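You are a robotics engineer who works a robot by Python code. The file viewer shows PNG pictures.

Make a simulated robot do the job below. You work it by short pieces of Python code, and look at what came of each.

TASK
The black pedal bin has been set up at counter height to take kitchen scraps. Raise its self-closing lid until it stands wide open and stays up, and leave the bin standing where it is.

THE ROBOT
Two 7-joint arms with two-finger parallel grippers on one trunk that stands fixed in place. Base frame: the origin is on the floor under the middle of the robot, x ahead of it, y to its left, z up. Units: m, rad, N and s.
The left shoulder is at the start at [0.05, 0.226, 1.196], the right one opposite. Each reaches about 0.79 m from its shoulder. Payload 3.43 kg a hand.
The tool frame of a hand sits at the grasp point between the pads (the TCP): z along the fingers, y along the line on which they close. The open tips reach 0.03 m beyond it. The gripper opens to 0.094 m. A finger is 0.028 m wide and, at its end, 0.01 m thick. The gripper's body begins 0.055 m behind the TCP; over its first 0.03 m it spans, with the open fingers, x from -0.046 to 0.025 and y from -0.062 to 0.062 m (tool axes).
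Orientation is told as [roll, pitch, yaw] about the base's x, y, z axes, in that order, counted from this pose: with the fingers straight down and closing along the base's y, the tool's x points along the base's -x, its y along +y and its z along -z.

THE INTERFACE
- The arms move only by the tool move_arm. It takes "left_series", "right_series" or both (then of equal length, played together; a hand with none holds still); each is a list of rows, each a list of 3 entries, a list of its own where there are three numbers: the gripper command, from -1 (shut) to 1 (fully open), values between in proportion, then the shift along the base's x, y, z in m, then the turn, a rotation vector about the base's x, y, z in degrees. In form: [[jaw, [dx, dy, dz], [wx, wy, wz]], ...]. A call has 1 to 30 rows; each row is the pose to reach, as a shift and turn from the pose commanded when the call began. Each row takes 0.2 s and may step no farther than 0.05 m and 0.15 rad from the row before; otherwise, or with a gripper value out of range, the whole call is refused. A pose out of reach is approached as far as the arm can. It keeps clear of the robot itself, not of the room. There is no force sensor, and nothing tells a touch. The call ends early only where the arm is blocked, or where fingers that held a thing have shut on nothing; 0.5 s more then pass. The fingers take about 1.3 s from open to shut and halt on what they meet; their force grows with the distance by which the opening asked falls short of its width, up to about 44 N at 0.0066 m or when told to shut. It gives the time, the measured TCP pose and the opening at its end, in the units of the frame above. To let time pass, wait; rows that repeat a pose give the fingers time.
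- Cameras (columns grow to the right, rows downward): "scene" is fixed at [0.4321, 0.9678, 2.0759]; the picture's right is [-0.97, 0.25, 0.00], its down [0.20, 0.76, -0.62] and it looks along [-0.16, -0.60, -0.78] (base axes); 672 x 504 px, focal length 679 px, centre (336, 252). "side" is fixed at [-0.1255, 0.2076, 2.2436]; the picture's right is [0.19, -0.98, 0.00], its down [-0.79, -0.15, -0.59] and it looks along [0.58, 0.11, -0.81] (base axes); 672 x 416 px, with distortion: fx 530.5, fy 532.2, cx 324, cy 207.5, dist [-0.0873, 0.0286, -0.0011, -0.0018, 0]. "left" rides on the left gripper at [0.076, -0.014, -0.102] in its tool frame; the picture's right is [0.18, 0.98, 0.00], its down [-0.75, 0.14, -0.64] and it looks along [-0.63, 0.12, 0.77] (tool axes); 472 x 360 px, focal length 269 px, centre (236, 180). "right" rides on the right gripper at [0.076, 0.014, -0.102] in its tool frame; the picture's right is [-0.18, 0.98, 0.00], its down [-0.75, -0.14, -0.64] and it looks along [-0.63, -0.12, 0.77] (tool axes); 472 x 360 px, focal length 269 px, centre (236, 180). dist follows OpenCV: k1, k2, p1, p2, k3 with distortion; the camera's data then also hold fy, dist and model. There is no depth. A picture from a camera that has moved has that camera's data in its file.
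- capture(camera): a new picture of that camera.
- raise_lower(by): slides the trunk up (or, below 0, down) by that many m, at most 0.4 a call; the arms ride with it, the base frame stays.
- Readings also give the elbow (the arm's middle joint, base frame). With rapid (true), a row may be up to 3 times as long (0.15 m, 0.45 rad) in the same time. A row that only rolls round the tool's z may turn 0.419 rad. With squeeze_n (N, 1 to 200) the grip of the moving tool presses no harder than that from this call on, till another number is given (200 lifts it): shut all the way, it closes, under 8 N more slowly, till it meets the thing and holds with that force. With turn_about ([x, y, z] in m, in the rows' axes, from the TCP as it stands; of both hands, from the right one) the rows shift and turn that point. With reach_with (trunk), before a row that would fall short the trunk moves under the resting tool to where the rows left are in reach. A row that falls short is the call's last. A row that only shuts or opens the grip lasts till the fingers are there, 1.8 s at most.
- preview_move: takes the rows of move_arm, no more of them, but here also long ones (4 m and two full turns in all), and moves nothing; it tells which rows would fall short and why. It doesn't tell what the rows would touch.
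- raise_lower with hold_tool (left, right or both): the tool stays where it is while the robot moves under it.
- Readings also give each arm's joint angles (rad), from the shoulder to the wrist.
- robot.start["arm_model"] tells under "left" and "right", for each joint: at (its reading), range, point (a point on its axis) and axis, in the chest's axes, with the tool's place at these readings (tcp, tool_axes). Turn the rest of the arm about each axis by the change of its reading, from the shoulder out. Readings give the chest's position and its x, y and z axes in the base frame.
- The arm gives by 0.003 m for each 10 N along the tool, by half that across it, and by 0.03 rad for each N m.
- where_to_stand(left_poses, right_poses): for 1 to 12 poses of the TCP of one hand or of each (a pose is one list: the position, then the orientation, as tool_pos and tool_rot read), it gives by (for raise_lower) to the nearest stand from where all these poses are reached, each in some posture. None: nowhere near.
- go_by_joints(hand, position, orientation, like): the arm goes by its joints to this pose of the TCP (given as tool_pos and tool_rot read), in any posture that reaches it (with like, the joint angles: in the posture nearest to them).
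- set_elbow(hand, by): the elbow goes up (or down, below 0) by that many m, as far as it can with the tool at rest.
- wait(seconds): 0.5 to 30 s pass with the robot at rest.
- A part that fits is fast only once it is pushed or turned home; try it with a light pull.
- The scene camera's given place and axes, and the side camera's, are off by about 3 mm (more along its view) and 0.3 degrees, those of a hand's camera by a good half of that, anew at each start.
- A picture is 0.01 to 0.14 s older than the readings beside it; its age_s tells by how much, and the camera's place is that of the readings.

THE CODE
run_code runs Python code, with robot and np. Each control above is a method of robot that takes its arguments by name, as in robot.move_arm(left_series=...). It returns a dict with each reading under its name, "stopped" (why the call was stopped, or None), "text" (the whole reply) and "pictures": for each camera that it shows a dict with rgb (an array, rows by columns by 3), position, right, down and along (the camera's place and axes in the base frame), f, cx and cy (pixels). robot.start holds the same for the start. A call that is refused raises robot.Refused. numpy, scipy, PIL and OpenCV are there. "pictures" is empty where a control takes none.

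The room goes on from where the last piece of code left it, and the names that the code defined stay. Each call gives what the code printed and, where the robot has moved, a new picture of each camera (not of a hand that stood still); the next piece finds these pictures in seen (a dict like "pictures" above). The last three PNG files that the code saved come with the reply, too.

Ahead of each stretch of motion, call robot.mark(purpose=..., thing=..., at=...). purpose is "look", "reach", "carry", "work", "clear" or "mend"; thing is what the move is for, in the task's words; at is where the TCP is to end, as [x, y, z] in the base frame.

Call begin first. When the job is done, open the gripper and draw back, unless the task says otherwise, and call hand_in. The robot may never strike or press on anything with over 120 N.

Request:
begin()

```text
The code runs in /workdir/runs/start0.
time: 0.0
left_tool_pos: [0.3806, 0.2258, 1.288]
left_tool_rot: [-0.001, 0.0, 0.0]
left_finger_gap: 0.0942
left_joint angles: [2.286, 0.81, -1.585, 1.653, -0.998, 2.011, -2.171]
left_elbow: [0.2194, 0.4315, 1.3427]
right_tool_pos: [0.4837, -0.2248, 1.1345]
right_tool_rot: [0.0, 0.001, 0.001]
right_finger_gap: 0.094
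right_joint angles: [1.756, 0.763, -1.422, 1.567, -1.433, 1.845, -2.307]
right_elbow: [0.2775, -0.4208, 1.2432]
trunk travel left (down, up): [-0.223, 0.043]
chest position: [0.0005, 0.001, 1.1955]
chest axes: [[1.0, 0.0, 0.0], [0.0, 1.0, 0.0], [0.0, 0.0, 1.0]]
at 0 s; pictures: scene, right, left, side
```

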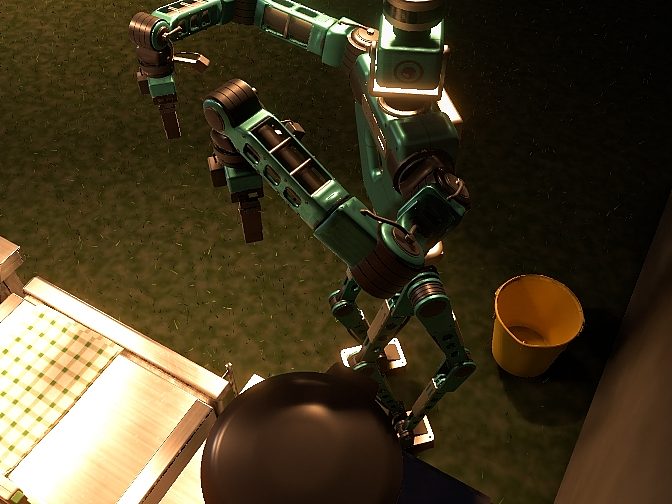

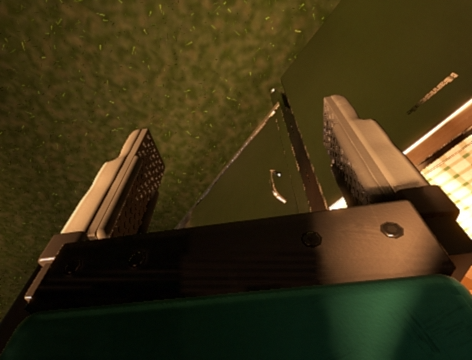

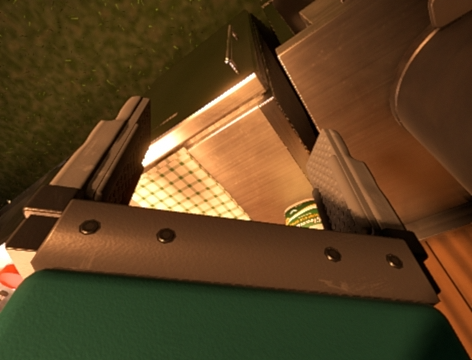

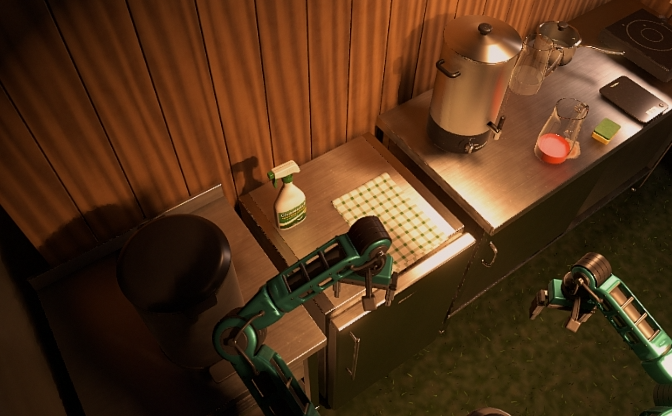

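```python
from PIL import Image
import cv2
print(robot.start.keys())
P=robot.start['pictures']
for k,v in P.items():
    print(k,{a:b for a,b in v.items() if a!='rgb'})
def show(rgb,name,box=None,s=3,gamma=0.5):
    im=rgb
    if box is not None:
        im=im[box[1]:box[3],box[0]:box[2]]
    im=(255*(im/255.)**gamma).astype(np.uint8)
    im=cv2.resize(im,None,fx=s,fy=s,interpolation=cv2.INTER_CUBIC)
    Image.fromarray(im).save(name)
show(P['side']['rgb'],'a.png',(20,160,340,416),4,0.45)
show(P['scene']['rgb'],'b.png',(150,320,520,504),3.5,0.5)
show(P['left']['rgb'],'c.png',None,2.5,0.55)
print(robot.start['arm_model'])
```

```text
dict_keys(['stopped', 'text', 'time', 'left_tool_pos', 'left_tool_rot', 'left_finger_gap', 'left_joint angles', 'left_elbow', 'right_tool_pos', 'right_tool_rot', 'right_finger_gap', 'right_joint angles', 'right_elbow', 'trunk travel left (down, up)', 'chest position', 'chest axes', 'pictures', 'arm_model'])
scene {'position': array([0.4321, 0.9678, 2.0759]), 'right': array([-0.9673,  0.2537,  0.    ]), 'down': array([ 0.1989,  0.7585, -0.6206]), 'along': array([-0.1574, -0.6003, -0.7842]), 'f': 679.4, 'cx': 336.0, 'cy': 252.0, 'age_s': 0.128}
right {'position': array([ 0.4073, -0.2122,  1.2358]), 'right': array([0.1826, 0.9832, 0.001 ]), 'down': array([ 0.7544, -0.1408,  0.6412]), 'along': array([ 0.6305, -0.1163, -0.7674]), 'f': 269.0, 'cx': 236.0, 'cy': 180.0, 'age_s': 0.11}
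left {'position': array([0.3043, 0.213 , 1.3908]), 'right': array([-1.843e-01,  9.828e-01,  3.000e-04]), 'down': array([0.7533, 0.141 , 0.6424]), 'along': array([ 0.6313,  0.1186, -0.7663]), 'f': 269.0, 'cx': 236.0, 'cy': 180.0, 'age_s': 0.133}
side {'position': array([-0.1255,  0.2076,  2.2436]), 'right': array([ 0.186 , -0.9825,  0.    ]), 'down': array([-0.7913, -0.1498, -0.5928]), 'along': array([ 0.5824,  0.1103, -0.8054]), 'f': 530.5, 'cx': 324.0, 'cy': 207.5, 'fy': 532.2, 'dist': array([-0.0873,  0.0286, -0.0011, -0.0018,  0.    ]), 'model': 'radial', 'age_s': 0.106}
{'left': {'at': [2.28673, 0.81053, -1.58546, 1.6537, -0.9992, 2.00992, -2.17119], 'range': [[-1.15192, 2.96706], [-0.40143, 2.56563], [-2.56563, 2.56563], [0.03491, 2.51327], [-2.86234, 2.86234], [-2.00713, 2.00713], [-3.00197, 3.00197]], 'point': [[0.05, 0.1612, 0.0], [0.05, 0.2256, 0.0], [0.0974, 0.2917, 0.0412], [0.2191, 0.432, 0.1467], [0.2785, 0.375, 0.1965], [0.3807, 0.2258, 0.2815], [0.3807, 0.2257, 0.2265]], 'axis': [[0.0, -1.0, 0.0], [-0.6563, 0.0, 0.7545], [-0.52, -0.7246, -0.4523], [0.6482, 0.0101, -0.7614], [-0.5114, 0.7467, -0.4254], [0.8252, 0.5648, -0.0005], [0.0003, 0.0005, 1.0]], 'slides': [False, False, False, False, False, False, False], 'tcp': [0.3807, 0.2257, 0.0915], 'tool_axes': [[-1.0, 0.0001, 0.0003], [0.0001, 1.0, -0.0005], [-0.0003, -0.0005, -1.0]]}, 'right': {'at': [1.75632, 0.76341, -1.42297, 1.56748, -1.43239, 1.84516, -2.3075], 'range': [[-1.15192, 2.96706], [-0.40143, 2.56563], [-2.56563, 2.56563], [0.03491, 2.51327], [-2.86234, 2.86234], [-2.00713, 2.00713], [-3.00197, 3.00197]], 'point': [[0.05, -0.1612, 0.0], [0.05, -0.2256, 0.0], [0.1147, -0.2886, 0.0121], [0.2786, -0.4214, 0.0459], [0.3537, -0.3682, 0.0741], [0.4831, -0.2258, 0.1283], [0.4831, -0.2258, 0.0733]], 'axis':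 [[0.0, -1.0, 0.0], [0.1844, 0.0, -0.9828], [0.7101, -0.6913, 0.1333], [-0.2825, -0.1064, 0.9534], [0.6472, 0.7124, 0.2713], [-0.7402, 0.6724, 0.0005], [-0.0002, 0.0006, -1.0]], 'slides': [False, False, False, False, False, False, False], 'tcp': [0.4831, -0.2257, -0.0617], 'tool_axes': [[-1.0, 0.0006, 0.0002], [0.0006, 1.0, 0.0006], [-0.0002, 0.0006, -1.0]]}}
at 0 s; pictures: a.png, b.png, c.png
```

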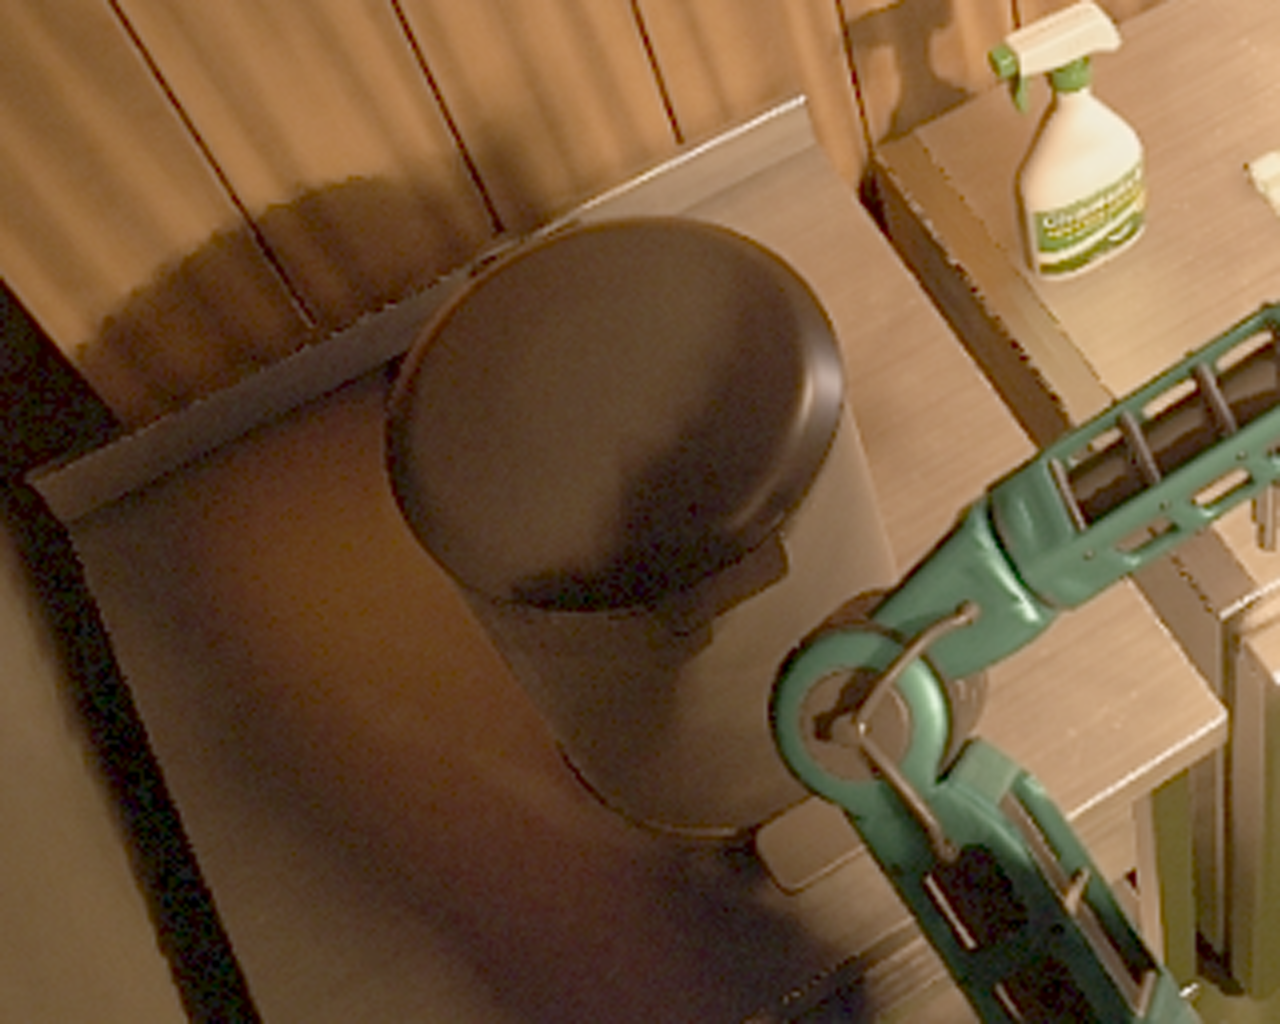

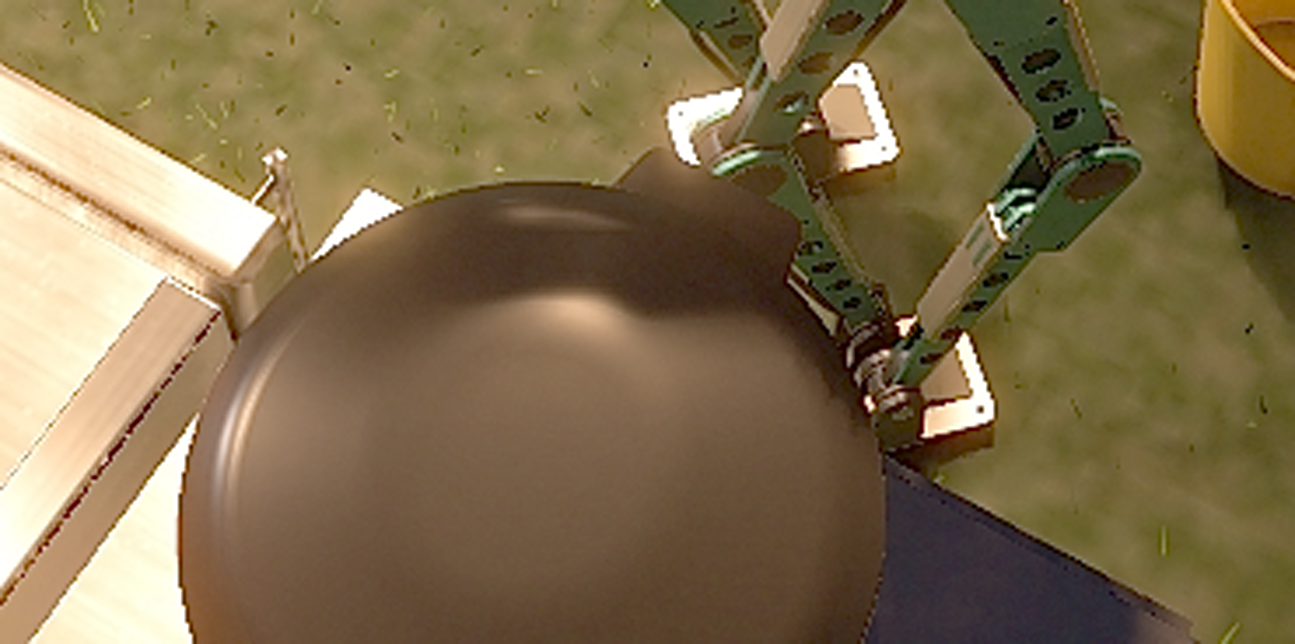

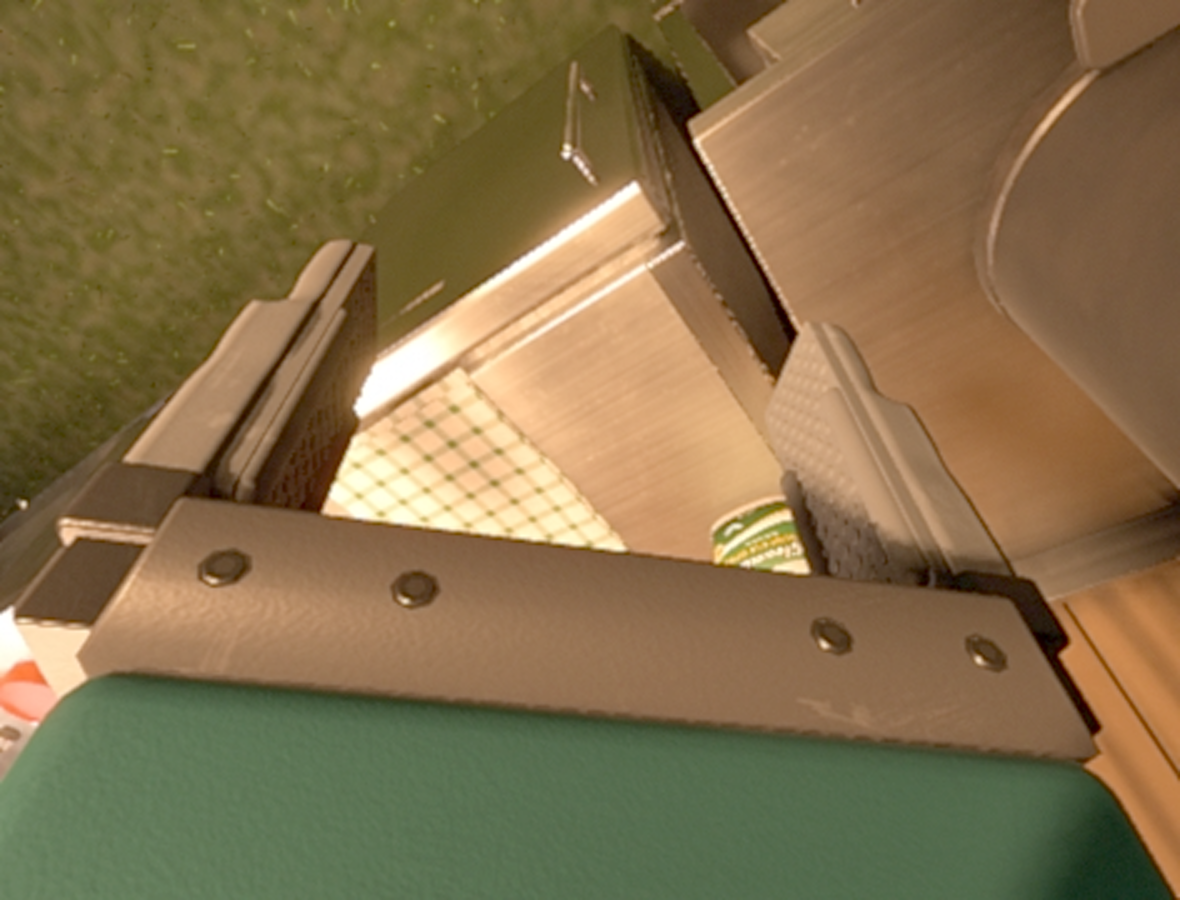

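```python
def ray(c,u,v):
    if 'dist' in c:
        K=np.array([[c['f'],0,c['cx']],[0,c['fy'],c['cy']],[0,0,1]])
        x,y=cv2.undistortPoints(np.array([[[u,v]]],float),K,np.array(c['dist'],float))[0,0]
    else:
        x,y=(u-c['cx'])/c['f'],(v-c['cy'])/c['f']
    d=c['along']+x*c['right']+y*c['down']
    return np.array(c['position']),d/np.linalg.norm(d)
def proj(c,X):
    X=np.atleast_2d(X)-c['position']
    x=X@c['right']/(X@c['along']);y=X@c['down']/(X@c['along'])
    if 'dist' in c:
        k1,k2,p1,p2,k3=c['dist'];r=x*x+y*y
        g=1+k1*r+k2*r*r+k3*r**3
        x,y=x*g+2*p1*x*y+p2*(r+2*x*x),y*g+p1*(r+2*y*y)+2*p2*x*y
    return np.stack([c['cx']+c['f']*x,c['cy']+c.get('fy',c['f'])*y],1)
def tri(*rs):
    A=np.zeros((3,3));b=np.zeros(3)
    for o,d in rs:
        M=np.eye(3)-np.outer(d,d);A+=M;b+=M@o
    X=np.linalg.solve(A,b)
    return X.round(4),[round(float(np.linalg.norm(np.cross(X-o,d))),4) for o,d in rs]
def onz(r,z):
    o,d=r;return o+d*(z-o[2])/d[2]
sc,sd,lf=P['scene'],P['side'],P['left']
print(tri(ray(sc,337.1,362.3),ray(sd,217,303.7)))
print(tri(ray(sc,379.4,384.3),ray(sd,188.7,319.2)))
print('counter corner',tri(ray(sc,150+367/3.5,320+189/3.5),ray(sd,20+1225/4,160+712/4),ray(lf,695/2.5,140/2.5)))
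acc={}
for k in ['side','scene']:
    ims=[robot.capture(camera=k)['pictures'][k]['rgb'].astype(float) for i in range(8)]
    print(k,np.std(ims,axis=0).mean())
    acc[k]=np.mean(ims,axis=0)
show(acc['side']*2.2.__float__() if False else np.clip(acc['side']*2.5,0,255),'a.png',(100,200,270,400),6,0.55)
show(np.clip(acc['scene']*1.8,0,255),'b.png',(300,340,420,440),9,0.5)
```

```text
(array([0.3134, 0.5178, 1.2416]), [0.0009, 0.0009])
(array([0.2674, 0.5647, 1.2425]), [0.0019, 0.0019])
counter corner (array([0.4256, 0.3094, 0.8867]), [0.0024, 0.0039, 0.0019])
side 0.6825252470807627
scene 0.6520944136173957
at 0 s; pictures: a.png, b.png
```

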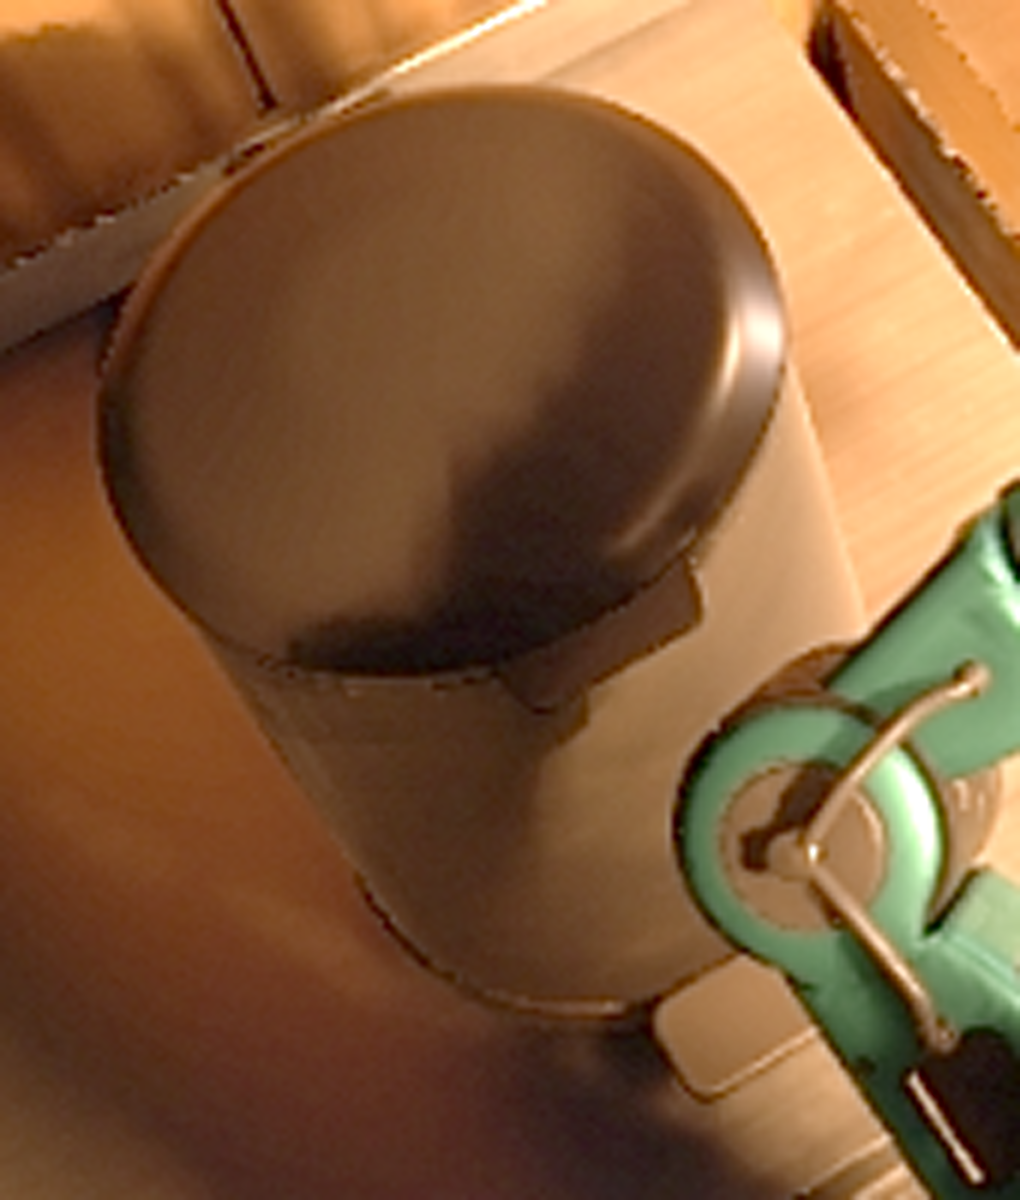

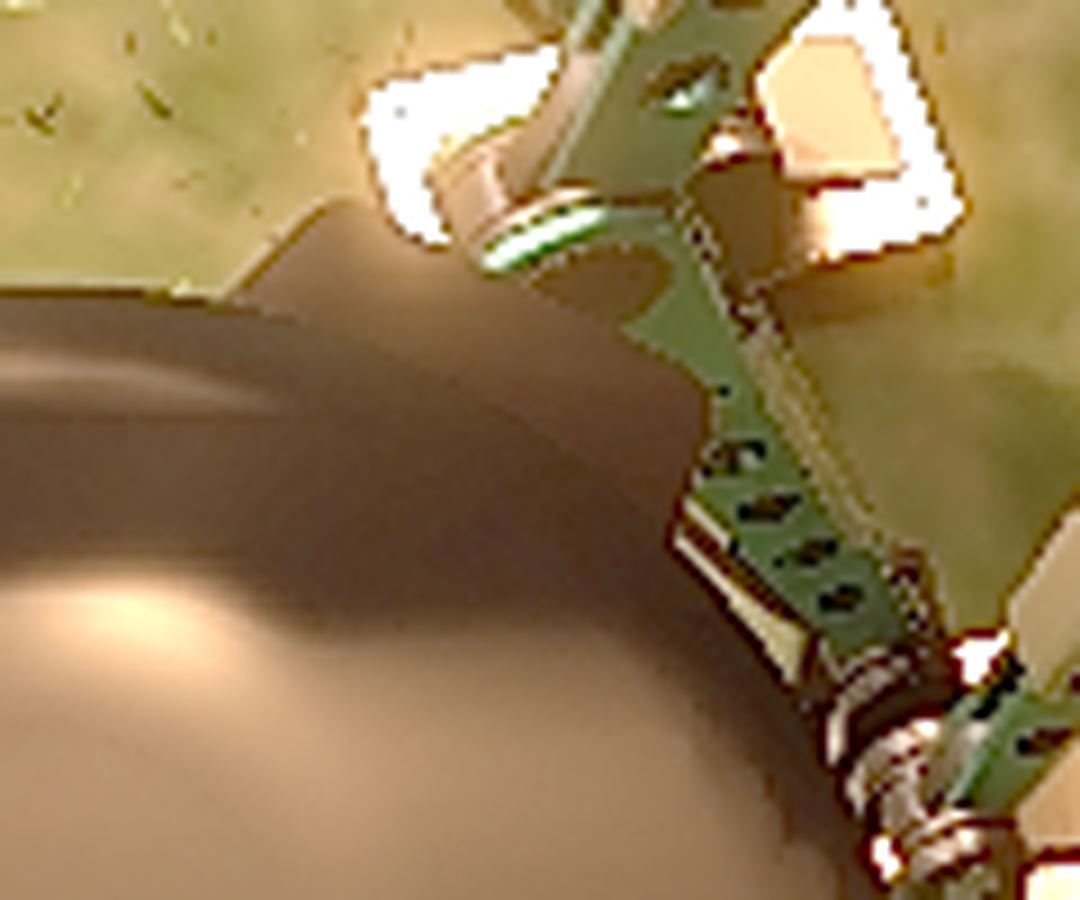

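```python
from scipy.optimize import least_squares
sdp=[(100+(x+.5)/6-.5,200+(y+.5)/6-.5) for x,y in [(200,622),(270,662),(380,680),(480,675),(700,545),(760,440),(787,350),(98,420),(130,535)]]
scp=[(150+(x+.5)/3.5-.5,320+(y+.5)/3.5-.5) for x,y in [(180,520),(200,410),(240,335),(300,270),(400,210),(530,182),(620,187),(800,295),(870,420),(885,520),(872,630),(190,630)]]
def res(p):
    r=[]
    for c,pts in((sd,sdp),(sc,scp)):
        for u,v in pts:
            X=onz(ray(c,u,v),p[2]);r.append(np.hypot(X[0]-p[0],X[1]-p[1])-p[3])
    return r
o=least_squares(res,[.4,.65,1.24,.12]);print(o.x,np.round(o.fun,4))
A=tri(ray(sc,300+325/9-.5,340+192/9-.5),ray(sd,100+706/6-.5,200+618/6-.5));print(A)
B=tri(ray(sc,300+722/9-.5,340+398/9-.5),ray(sd,100+535/6-.5,200+716/6-.5));print(B)
# counter
for nm,(x,y) in dict(backR=(812,145),backL=(70,525),frontR=(1225,712),front2=(790,1000),base1=(600,800),base2=(700,835),base3=(760,825),ped=(790,893),ped2=(755,835)).items():
    print(nm,onz(ray(sd,20+x/4,160+y/4),0.887).round(3))
for (x,y) in [(1090,70),(1030,130),(985,220),(990,295)]:
    print(onz(ray(lf,x/2.5,y/2.5),0.887).round(3))
for x,y in [(230,165),(385,95)]:
    print('hinge?',onz(ray(sd,100+x/6,200+y/6),1.245).round(3))
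```

```text
[0.39235149 0.64225794 1.24482991 0.12509133] [-0.0024 -0.0013 -0.0017  0.0007  0.0006 -0.0012  0.0016 -0.0008 -0.0037
 -0.0006  0.0004  0.0003 -0.0003 -0.0012 -0.0012  0.0006  0.0005  0.0014
  0.0023  0.0049  0.0009]
(array([0.315 , 0.517 , 1.2449]), [0.0005, 0.0005])
(array([0.2673, 0.5646, 1.2441]), [0.0022, 0.0022])
backR [0.839 0.722 0.887]
backL [0.404 1.155 0.887]
frontR [0.428 0.306 0.887]
front2 [0.187 0.539 0.887]
base1 [0.288 0.701 0.887]
base2 [0.278 0.628 0.887]
base3 [0.292 0.591 0.887]
ped [0.253 0.559 0.887]
ped2 [0.285 0.592 0.887]
[0.335 0.556 0.887]
[0.376 0.539 0.887]
[0.44  0.544 0.887]
[0.496 0.583 0.887]
hinge? [0.461 0.752 1.245]
hinge? [0.504 0.705 1.245]
at 0 s; pictures: none, as the robot has not moved
```

```python
from scipy.spatial.transform import Rotation as Rot
M=robot.start['arm_model']['left']
q0=np.array(M['at']);lim=np.array(M['range']);pts=np.array(M['point']);axs=np.array(M['axis'])
chest=np.array(robot.start['chest position'])
R0=np.diag([-1.,1,-1])
def fk(q,ch=None):
    ch=chest if ch is None else ch
    R=np.eye(3);t=np.zeros(3);J=[]
    for i in range(7):
        J.append(R@pts[i]+t+ch)
        Ri=Rot.from_rotvec(axs[i]/np.linalg.norm(axs[i])*(q[i]-q0[i])).as_matrix()
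        t=t+R@(pts[i]-Ri@pts[i]);R=R@Ri
    return R@np.array(M['tcp'])+t+ch,R@np.array(M['tool_axes']).T,np.array(J)
def rpy2R(r): return Rot.from_euler('xyz',r).as_matrix()@R0
def R2rpy(R): return Rot.from_matrix(R@R0.T).as_euler('xyz')
def ori(yaw,pitch,roll=0):
    # fingers along heading yaw, raised by pitch; roll 0 = camera under the hand
    return Rot.from_euler('z',yaw,degrees=True).as_matrix()@Rot.from_euler('y',-90-pitch,degrees=True).as_matrix()@R0@Rot.from_euler('z',roll,degrees=True).as_matrix()
def ik(p,R,qs,w=0.01):
    def f(q):
        a,b,_=fk(q)
        return np.r_[(a-p)*10,Rot.from_matrix(b@R.T).as_rotvec()*2,w*(q-qs)]
    o=least_squares(f,np.clip(qs,lim[:,0]+.021,lim[:,1]-.021),bounds=(lim[:,0]+.02,lim[:,1]-.02))
    return o.x,np.linalg.norm(o.fun[:6])
tp=np.array(robot.start['left_tool_pos']);tR=rpy2R(robot.start['left_tool_rot'])
for yy,L in((0.047,[(805,323),(765,420),(785,480),(830,580),(828,390)]),(-0.047,[(372,247),(378,350),(355,420),(320,510),(345,312)])):
    for x,y in L:
        o_,d=ray(lf,x/2.5,y/2.5);o_=tR.T@(o_-tp);d=tR.T@d
        print((o_+d*(yy-o_[1])/d[1]).round(4))
tip=np.array([0.301,0.551,1.222])
for yaw in (45,60,75,90):
  for pitch in (0,20):
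    for roll in (0,90,-90,180):
        R=ori(yaw,pitch,roll);p=tip-0.03*R[:,2]
        best=None
        for s in range(6):
            qs=q0+(np.random.randn(7)*0.8 if s else 0)
            q,e=ik(p,R,qs)
            if e<0.02:
                if best is None or np.linalg.norm(q-q0)<np.linalg.norm(best-q0):best=q
        print(yaw,pitch,roll,None if best is None else (best.round(2),fk(best)[2][3].round(2),round(np.linalg.norm(best-q0),2)))
```

```text
[0.013  0.047  0.0278]
[-0.013   0.047   0.0262]
[-0.0129  0.047   0.0048]
[-0.0094  0.047  -0.0255]
[0.0106 0.047  0.0057]
[ 0.0109 -0.047   0.0328]
[-0.0169 -0.047   0.0363]
[-0.0217 -0.047   0.0149]
[-0.024  -0.047  -0.0107]
[ 0.007  -0.047   0.0117]
45 0 0 None
45 0 90 None
45 0 -90 None
45 0 180 None
45 20 0 None
45 20 90 None
45 20 -90 None
45 20 180 None
60 0 0 None
60 0 90 None
60 0 -90 None
60 0 180 None
60 20 0 None
60 20 90 None
60 20 -90 None
60 20 180 None
75 0 0 None
75 0 90 None
75 0 -90 None
75 0 180 None
75 20 0 None
75 20 90 (array([ 0.44, -0.28,  0.78,  2.46,  2.41,  0.51,  1.52]), array([0.19, 0.16, 0.93]), np.float64(6.19))
75 20 -90 (array([ 2.45,  1.91, -2.55,  2.46,  2.46,  1.9 , -0.27]), array([0.01, 0.52, 1.12]), np.float64(4.29))
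75 20 180 None
90 0 0 (array([-0.14,  2.38, -0.14,  2.33, -2.24,  1.99, -0.77]), array([0.1 , 0.44, 1.41]), np.float64(3.8))
90 0 90 (array([-0.14,  2.38, -0.14,  2.33, -2.24,  1.99, -2.34]), array([0.1 , 0.44, 1.41]), np.float64(3.53))
90 0 -90 (array([ 0.48,  0.25,  0.32,  2.33,  1.97,  1.52, -1.29]), array([0.2 , 0.31, 0.95]), np.float64(4.18))
90 0 180 None
90 20 0 None
90 20 90 (array([0.19, 0.26, 0.36, 2.3 , 1.8 , 1.2 , 2.2 ]), array([0.12, 0.31, 0.91]), np.float64(6.04))
90 20 -90 (array([ 0.07,  0.64,  0.22,  2.3 ,  1.95,  1.59, -0.82]), array([0.09, 0.41, 0.96]), np.float64(4.39))
90 20 180 (array([ 0.38, -0.12,  0.56,  2.3 ,  1.67,  0.77,  0.54]), array([0.18, 0.2 , 0.92]), np.float64(5.05))
at 0 s; pictures: none, as the robot has not moved
```

```python
U=np.array([1,1,0])/2**.5;V=np.array([-1,1,0])/2**.5;Z=np.array([0,0,1.])
C=np.array([0.3924,0.6423,1.243]);H=C+0.128*U
def lidpt(th,r,n=0,v=0,H_=None):
    t=np.radians(th);h=H if H_ is None else H_
    return h+r*(-np.cos(t)*U+np.sin(t)*Z)+n*(np.sin(t)*U+np.cos(t)*Z)+v*V
def ik2(p,R,qs):
    q=qs
    for i in range(3): q,e=ik(p,R,q,0.05)
    return q,e
for yaw in (15,30,45,60,75):
  for pitch in (-35,-25,-15):
    for roll in (0,):
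        R=ori(yaw,pitch,roll);p=tip-0.03*R[:,2]
        q,e=ik2(p,R,q0)
        print(yaw,pitch,roll,q.round(2),fk(q)[2][3].round(2),round(e,3))
for th in (90,100,110):
  for pitch in (10,20,30):
    R=ori(48,pitch,0);p=lidpt(th,0.25)-0.03*R[:,2]
    q,e=ik2(p,R,q0);print(th,pitch,q.round(2),fk(q)[2][3].round(2),round(e,3))
```

```text
15 -35 0 [ 2.43  2.06 -1.42  2.13 -1.71  1.62 -2.93] [-0.03  0.5   1.1 ] 0.0
15 -25 0 [ 2.46  2.2  -1.46  2.21 -1.74  1.43 -2.98] [-0.06  0.48  1.07] 0.0
15 -15 0 [ 1.97  2.4  -1.34  2.28 -1.65  0.84 -2.98] [-0.15  0.45  1.12] 0.003
30 -35 0 [ 2.36  2.02 -1.41  2.25 -1.91  1.68 -2.62] [-0.03  0.51  1.12] 0.0
30 -25 0 [ 2.39  2.15 -1.47  2.36 -2.01  1.5  -2.64] [-0.05  0.49  1.09] 0.0
30 -15 0 [ 2.42  2.3  -1.55  2.44 -2.14  1.29 -2.66] [-0.07  0.47  1.06] 0.0
45 -35 0 [ 2.29  1.91 -1.43  2.31 -2.09  1.83 -2.31] [-0.01  0.52  1.14] 0.0
45 -25 0 [ 2.27  2.03 -1.48  2.43 -2.25  1.67 -2.29] [-0.04  0.51  1.12] 0.0
45 -15 0 [ 2.26  2.13 -1.55  2.49 -2.41  1.49 -2.28] [-0.06  0.49  1.1 ] 0.093
60 -35 0 [ 2.04  1.78 -1.32  2.31 -2.2   1.99 -2.01] [0.01 0.53 1.18] 0.0
60 -25 0 [ 2.18  1.85 -1.52  2.43 -2.42  1.92 -2.  ] [-0.    0.52  1.16] 0.0
60 -15 0 [ 2.1   1.89 -1.56  2.49 -2.62  1.83 -1.96] [-0.02  0.52  1.16] 0.09
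75 -35 0 [ 0.76  1.85 -0.27  2.24 -2.09  1.99 -1.6 ] [0.01 0.52 1.26] 0.0
75 -25 0 [ 0.78  1.85 -0.38  2.35 -2.29  1.99 -1.54] [0.01 0.52 1.26] 0.0
75 -15 0 [ 0.73  1.88 -0.47  2.44 -2.49  1.99 -1.46] [0.01 0.52 1.27] 0.0
90 10 [ 2.38  1.31 -1.67  1.18 -2.68  0.8  -2.42] [0.12 0.51 1.27] 0.0
90 20 [ 2.87  1.29 -2.41  1.22 -2.84  0.62 -2.02] [0.09 0.52 1.28] 0.094
90 30 [ 1.18  1.11  0.    1.2  -2.84  0.44 -2.98] [0.18 0.5  1.16] 0.228
100 10 [ 2.37  1.19 -1.77  0.91 -2.62  0.62 -2.41] [0.15 0.5  1.29] 0.0
100 20 [ 2.49  1.22 -2.05  0.95 -2.84  0.47 -2.06] [0.13 0.51 1.29] 0.102
100 30 [ 1.43  1.08 -0.25  0.91 -2.84  0.26 -2.98] [0.2  0.49 1.19] 0.196
110 10 [ 2.32  1.01 -1.97  0.53 -2.39  0.38 -2.43] [0.19 0.47 1.31] 0.0
110 20 [ 2.03  1.07 -1.34  0.56 -2.84  0.27 -2.42] [0.2  0.48 1.27] 0.087
110 30 [ 1.76  0.97 -0.57  0.43 -2.84 -0.02 -2.98] [0.23 0.47 1.25] 0.128
at 0 s; pictures: none, as the robot has not moved
```

```python
for u,v in [(672,210),(600,385),(555,504)]:
    X=onz(ray(sc,u,v),0);print('wall foot',X.round(3),'u,v',round(X@U,3),round(X@V,3))
KT=np.array([-0.013,0,0.029])   # upper corner of the fingertips, tool frame
def uvz(u,v,z): return u*U+v*V+z*Z
vb=C@V;print('bin u,v',C@U,vb)
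cmd_p=tp.copy();cmd_R=tR.copy()
def rows_of(poses,jaw):
    return [[float(jaw),(p-cmd_p).tolist(),np.degrees(Rot.from_matrix(R@cmd_R.T).as_rotvec()).tolist()] for p,R in poses]
def ease(n,a=0.25):
    t=np.linspace(0,1,2001);w=np.minimum(1,np.minimum(t,1-t)/a);s=np.cumsum(w);s/=s[-1]
    return np.interp(np.arange(1,n+1)/n,t,s)
R1=ori(45,-35);p1=uvz(0.567,vb,1.222)-R1@KT
rv=Rot.from_matrix(R1@cmd_R.T).as_rotvec()
ctrl=uvz(0.50,0.10,1.245)
poses=[((1-s)**2*cmd_p+2*s*(1-s)*ctrl+s*s*p1,Rot.from_rotvec(rv*s).as_matrix()@cmd_R) for s in ease(12)]
q=q0
for p,R in poses:
    q,e=ik2(p,R,q);k=p+R@KT
    print(p.round(3),q.round(2),fk(q)[2][3].round(2),round(e,3),'tip to bin axis',np.linalg.norm((k-C)[:2]).round(3))
rows=rows_of(poses,-1)
print(robot.preview_move(left_series=rows)['text'])
more=[(uvz(0.603,vb,1.218)-ori(45,-28)@KT,ori(45,-28))]+[(lidpt(th,0.255)-ori(45,pp)@KT,ori(45,pp)) for th,pp in((10,-18),(20,-10),(30,-5),(45,0),(60,0),(75,2),(90,5),(100,5),(110,5))]
print(robot.preview_move(left_series=rows_of(poses+more,-1))['text'])
for p,R in more:
    q,e=ik2(p,R,q);print(p.round(3),q.round(2),fk(q)[2][3].round(2),round(e,3))
```

```text
wall foot [-1.372 -0.484  0.   ] u,v -1.312 0.627
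wall foot [-0.701  0.158  0.   ] u,v -0.384 0.607
wall foot [-0.377  0.482  0.   ] u,v 0.074 0.608
bin u,v 0.7316433864937206 0.1767059846185182
[0.377 0.233 1.286] [ 2.34  0.84 -1.64  1.68 -0.99  1.99 -2.18] [0.21 0.44 1.35] 0.0 tip to bin axis 0.409
[0.366 0.255 1.282] [ 2.37  0.92 -1.65  1.77 -1.03  1.99 -2.15] [0.19 0.46 1.34] 0.0 tip to bin axis 0.386
[0.35  0.289 1.274] [ 2.44  1.05 -1.69  1.89 -1.1   1.99 -2.13] [0.16 0.48 1.32] 0.0 tip to bin axis 0.351
[0.332 0.327 1.266] [ 2.59  1.19 -1.8   2.01 -1.19  1.99 -2.12] [0.12 0.5  1.3 ] 0.0 tip to bin axis 0.312
[0.315 0.362 1.258] [ 2.83  1.32 -2.01  2.11 -1.28  1.99 -2.13] [0.09 0.52 1.28] 0.0 tip to bin axis 0.277
[0.3   0.395 1.251] [ 2.95  1.44 -2.1   2.19 -1.43  1.99 -2.13] [0.07 0.53 1.25] 0.152 tip to bin axis 0.247
[0.287 0.424 1.245] [ 1.08  1.7  -0.2   2.27 -1.52  1.99 -2.17] [0.03 0.53 1.23] 0.0 tip to bin axis 0.22
[0.275 0.451 1.239] [ 1.26  1.94 -0.48  2.33 -1.56  1.75 -2.19] [-0.04  0.51  1.24] 0.0 tip to bin axis 0.199
[0.265 0.474 1.234] [ 1.36  2.07 -0.64  2.39 -1.66  1.61 -2.17] [-0.08  0.5   1.24] 0.0 tip to bin axis 0.182
[0.259 0.491 1.231] [ 1.42  2.16 -0.74  2.43 -1.76  1.52 -2.13] [-0.1   0.49  1.23] 0.0 tip to bin axis 0.171
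[0.255 0.501 1.229] [ 1.44  2.2  -0.8   2.45 -1.82  1.47 -2.1 ] [-0.11  0.48  1.23] 0.0 tip to bin axis 0.166
[0.254 0.504 1.228] [ 1.45  2.21 -0.82  2.46 -1.85  1.45 -2.08] [-0.12  0.48  1.23] 0.0 tip to bin axis 0.165
left hand would fall short: row 6, 7, 8, 9, 10, 11, 12 (row 6: joint 1, 6 at its end (1 is at the shoulder); short by 0.016 m and 0.052 rad; another posture of the arm reaches the last pose; with reach_with the robot looks for a place from which the rows are in reach)
left hand would fall short: row 6, 7, 8, 9, 10, 11, 12, 13, 14, 15, 16, 17 (row 6: joint 1, 6 at its end (1 is at the shoulder); short by 0.016 m and 0.052 rad; another posture of the arm reaches the last pose; with reach_with the robot looks for a place from which the rows are in reach)
[0.279 0.529 1.22 ] [ 1.45  2.2  -0.97  2.44 -2.09  1.3  -2.03] [-0.11  0.48  1.23] 0.0
[0.283 0.533 1.284] [ 1.46  2.15 -0.83  2.4  -2.14  1.33 -2.07] [-0.1   0.49  1.23] 0.0
[0.292 0.542 1.322] [ 1.46  2.11 -0.79  2.36 -2.25  1.29 -2.07] [-0.09  0.49  1.23] 0.0
[0.306 0.555 1.36 ] [ 1.43  2.03 -0.72  2.26 -2.31  1.28 -2.12] [-0.07  0.51  1.23] 0.0
[0.335 0.585 1.41 ] [ 1.37  1.85 -0.6   2.05 -2.41  1.26 -2.25] [-0.02  0.52  1.23] 0.0
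[0.372 0.622 1.451] [ 1.49  1.54 -0.53  1.77 -2.53  1.32 -2.55] [0.07 0.53 1.21] 0.0
[0.416 0.666 1.475] [ 1.61  1.33 -0.56  1.47 -2.65  1.2  -2.73] [0.13 0.52 1.22] 0.0
[0.463 0.713 1.483] [ 1.7   1.18 -0.59  1.14 -2.73  0.96 -2.85] [0.17 0.5  1.23] 0.0
[0.495 0.744 1.479] [ 1.81  1.06 -0.62  0.85 -2.75  0.79 -2.97] [0.2  0.49 1.25] 0.0
[0.525 0.775 1.467] [ 2.14  0.96 -1.3   0.4  -2.37  0.49 -2.98] [0.21 0.47 1.3 ] 0.002
at 0 s; pictures: scene, side
```

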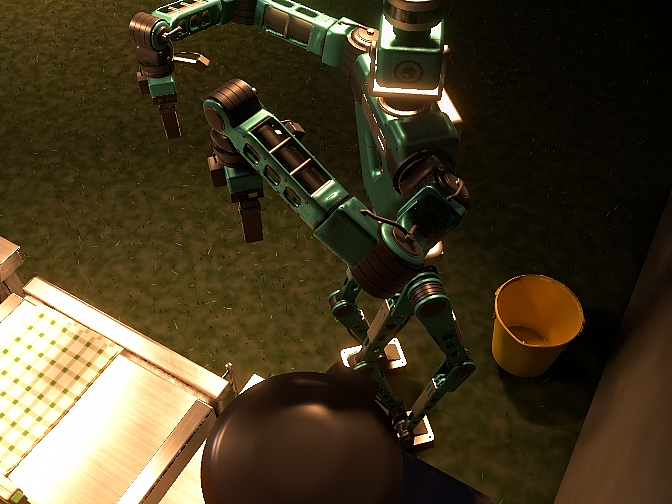

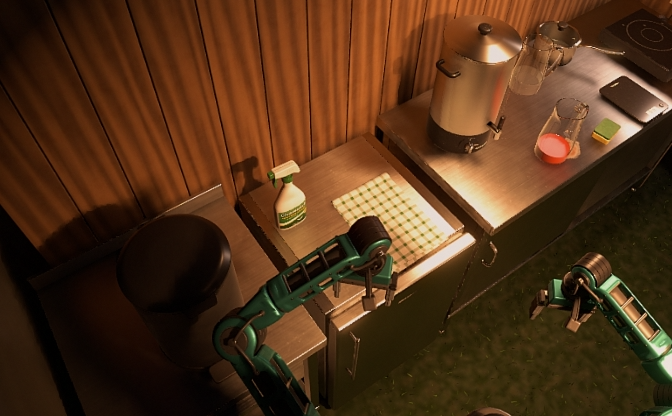

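```python
R1=ori(40,-36);p1=uvz(0.567,vb-0.005,1.224)-R1@KT
q1,e=ik2(p1,R1,np.array([2.2,1.9,-1.35,2.3,-2.0,1.7,-2.3]));print(q1.round(2),e)
pa,Ra,_=fk(q0)
posesJ=[]
for s in ease(12):
    p,R,J=fk(q0+(q1-q0)*s);k=p+R@KT
    posesJ.append((p+(1-s)*(cmd_p-pa),R))
    print(p.round(3),R[:,2].round(2),J[3].round(2),'tip to bin axis',np.linalg.norm((k-C)[:2]).round(3))
print(robot.preview_move(left_series=rows_of(posesJ,-1))['text'])
more=[(uvz(0.603,vb,1.218)-ori(42,-28)@KT,ori(42,-28))]+[(lidpt(th,0.255)-ori(45,pp)@KT,ori(45,pp)) for th,pp in((10,-18),(20,-10),(30,-5),(45,0),(60,0),(75,2),(90,5),(100,5),(110,5))]
r=robot.preview_move(left_series=rows_of(posesJ+more,-1));print(r)
```

```text
[ 2.22  2.   -1.28  2.43 -1.93  1.83 -2.32] 3.9271823407463115e-10
[0.381 0.233 1.286] [ 0.02 -0.   -1.  ] [0.22 0.44 1.34] tip to bin axis 0.409
[0.382 0.251 1.283] [ 0.07 -0.01 -1.  ] [0.21 0.45 1.33] tip to bin axis 0.391
[0.38  0.281 1.277] [ 0.16 -0.   -0.99] [0.19 0.47 1.31] tip to bin axis 0.36
[0.376 0.317 1.27 ] [ 0.26  0.01 -0.96] [0.16 0.49 1.29] tip to bin axis 0.323
[0.368 0.351 1.263] [ 0.36  0.05 -0.93] [0.13 0.51 1.27] tip to bin axis 0.287
[0.357 0.384 1.257] [ 0.45  0.1  -0.89] [0.1  0.52 1.24] tip to bin axis 0.252
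[0.341 0.416 1.25 ] [ 0.53  0.17 -0.83] [0.07 0.53 1.22] tip to bin axis 0.219
[0.322 0.445 1.244] [ 0.59  0.26 -0.77] [0.04 0.53 1.19] tip to bin axis 0.191
[0.298 0.471 1.238] [ 0.62  0.36 -0.7 ] [0.01 0.53 1.17] tip to bin axis 0.171
[0.275 0.49  1.234] [ 0.63  0.45 -0.64] [-0.02  0.52  1.15] tip to bin axis 0.163
[0.261 0.499 1.231] [ 0.62  0.5  -0.6 ] [-0.04  0.51  1.14] tip to bin axis 0.164
[0.256 0.502 1.231] [ 0.62  0.52 -0.59] [-0.04  0.51  1.13] tip to bin axis 0.165
every row is in reach
{'stopped': None, 'text': 'every row is in reach', 'every row is in reach': '', 'pictures': {}}
at 0 s; pictures: scene, side
```

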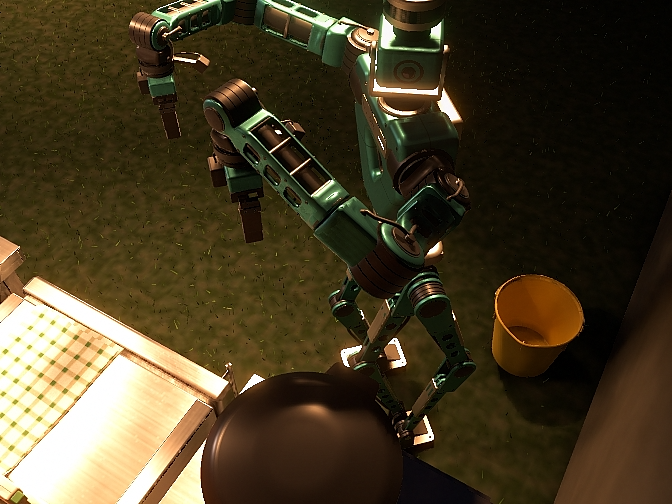

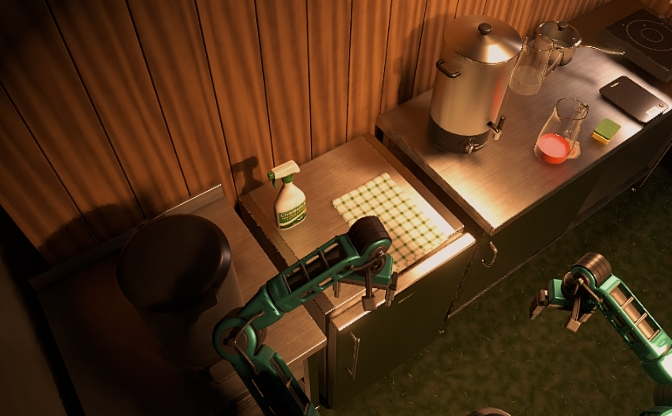

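```python
def go(poses,jaw,**kw):
    global cmd_p,cmd_R,last
    r=robot.move_arm(left_series=rows_of(poses,jaw),**kw)
    cmd_p,cmd_R=poses[-1][0].copy(),poses[-1][1].copy();last=r
    print(r['text']);print('asked',cmd_p.round(4),R2rpy(cmd_R).round(3))
    return r
robot.mark(purpose='reach',thing='lid of the pedal bin',at=p1.tolist())
r=go(posesJ,-1)
```

```text
time: 2.9
left_tool_pos: [0.2553, 0.5025, 1.2312]
left_tool_rot: [-0.001, -0.94, 0.697]
left_finger_gap: 0.0
left_joint angles: [2.274, 1.997, -1.323, 2.424, -1.939, 1.852, -2.334]
left_elbow: [-0.038, 0.51, 1.1287]
right_tool_pos: [0.4837, -0.2247, 1.1344]
right_tool_rot: [0.0, 0.001, 0.001]
right_finger_gap: 0.094
right_joint angles: [1.756, 0.763, -1.422, 1.567, -1.433, 1.845, -2.307]
right_elbow: [0.2775, -0.4208, 1.2432]
left joints allow a turn about the tool's z of: [0.698, -5.411]
trunk travel left (down, up): [-0.223, 0.043]
chest position: [0.0005, 0.001, 1.1954]
chest axes: [[1.0, 0.0, 0.0], [0.0, 1.0, 0.0], [0.0, 0.0, 1.0]]
asked [0.2557 0.5024 1.2305] [-0.    -0.942  0.698]
at 3 s; pictures: scene, left, side
```

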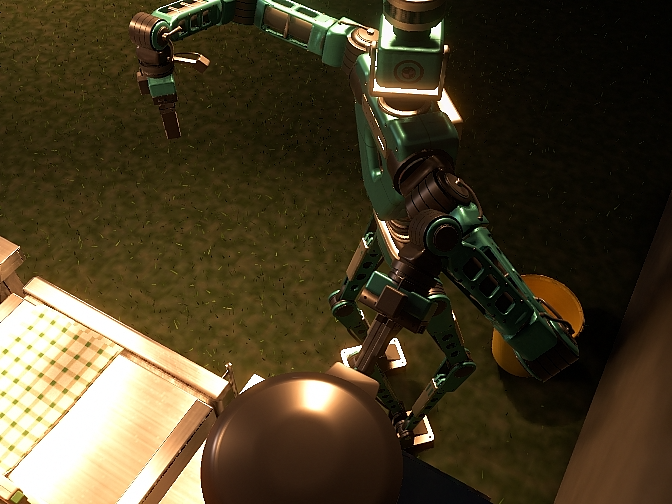

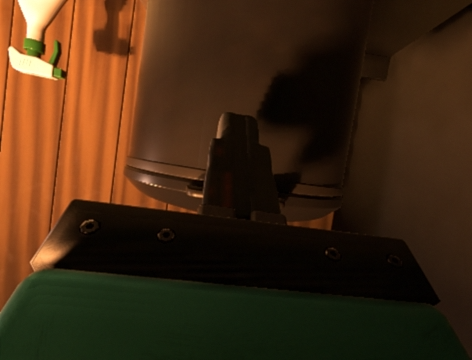

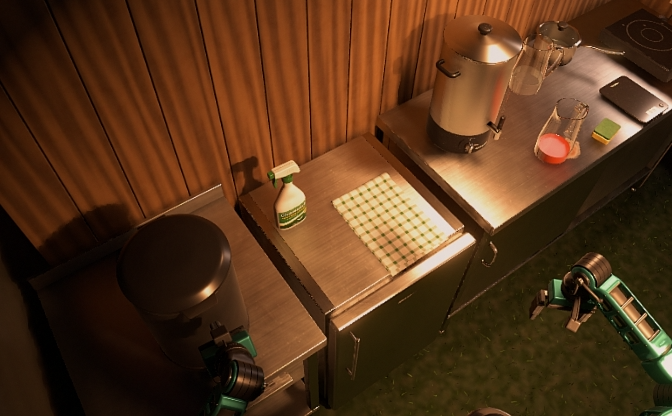

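```python
def avg(k,n=6):
    cs=[robot.capture(camera=k)['pictures'][k] for i in range(n)]
    c=dict(cs[-1]);c['rgb']=np.mean([x['rgb'].astype(float) for x in cs],axis=0);return c
def over(c,name,box,s,sets,gain=2,gamma=.55):
    im=np.clip(c['rgb'][box[1]:box[3],box[0]:box[2]]*float(gain),0,255)
    im=cv2.resize((255*(im/255.)**gamma).astype(np.uint8),None,fx=s,fy=s,interpolation=cv2.INTER_CUBIC)
    for X,col in sets:
        for u,v in proj(c,np.array(X)):
            if abs(u)<3000 and abs(v)<3000: cv2.circle(im,(int((u+.5-box[0])*s),int((v+.5-box[1])*s)),2,col,-1)
    Image.fromarray(im).save(name)
L1,S1,D1=avg('left'),avg('scene'),avg('side')
an=np.radians(np.arange(0,360,8))
circ=lambda c,r:np.array([c+r*(np.cos(a)*U+np.sin(a)*V) for a in an])
sets=[(circ(C,0.125),(0,255,0)),([A[0],B[0]],(0,255,255)),([cmd_p+cmd_R@KT],(255,0,0))]
over(L1,'a.png',(110,90,370,250),5,sets,3)
over(S1,'b.png',(290,320,420,430),8,sets,1.5)
over(D1,'c.png',(110,200,270,390),6,sets,3)
```

```text
at 3 s; pictures: a.png, b.png, c.png
```

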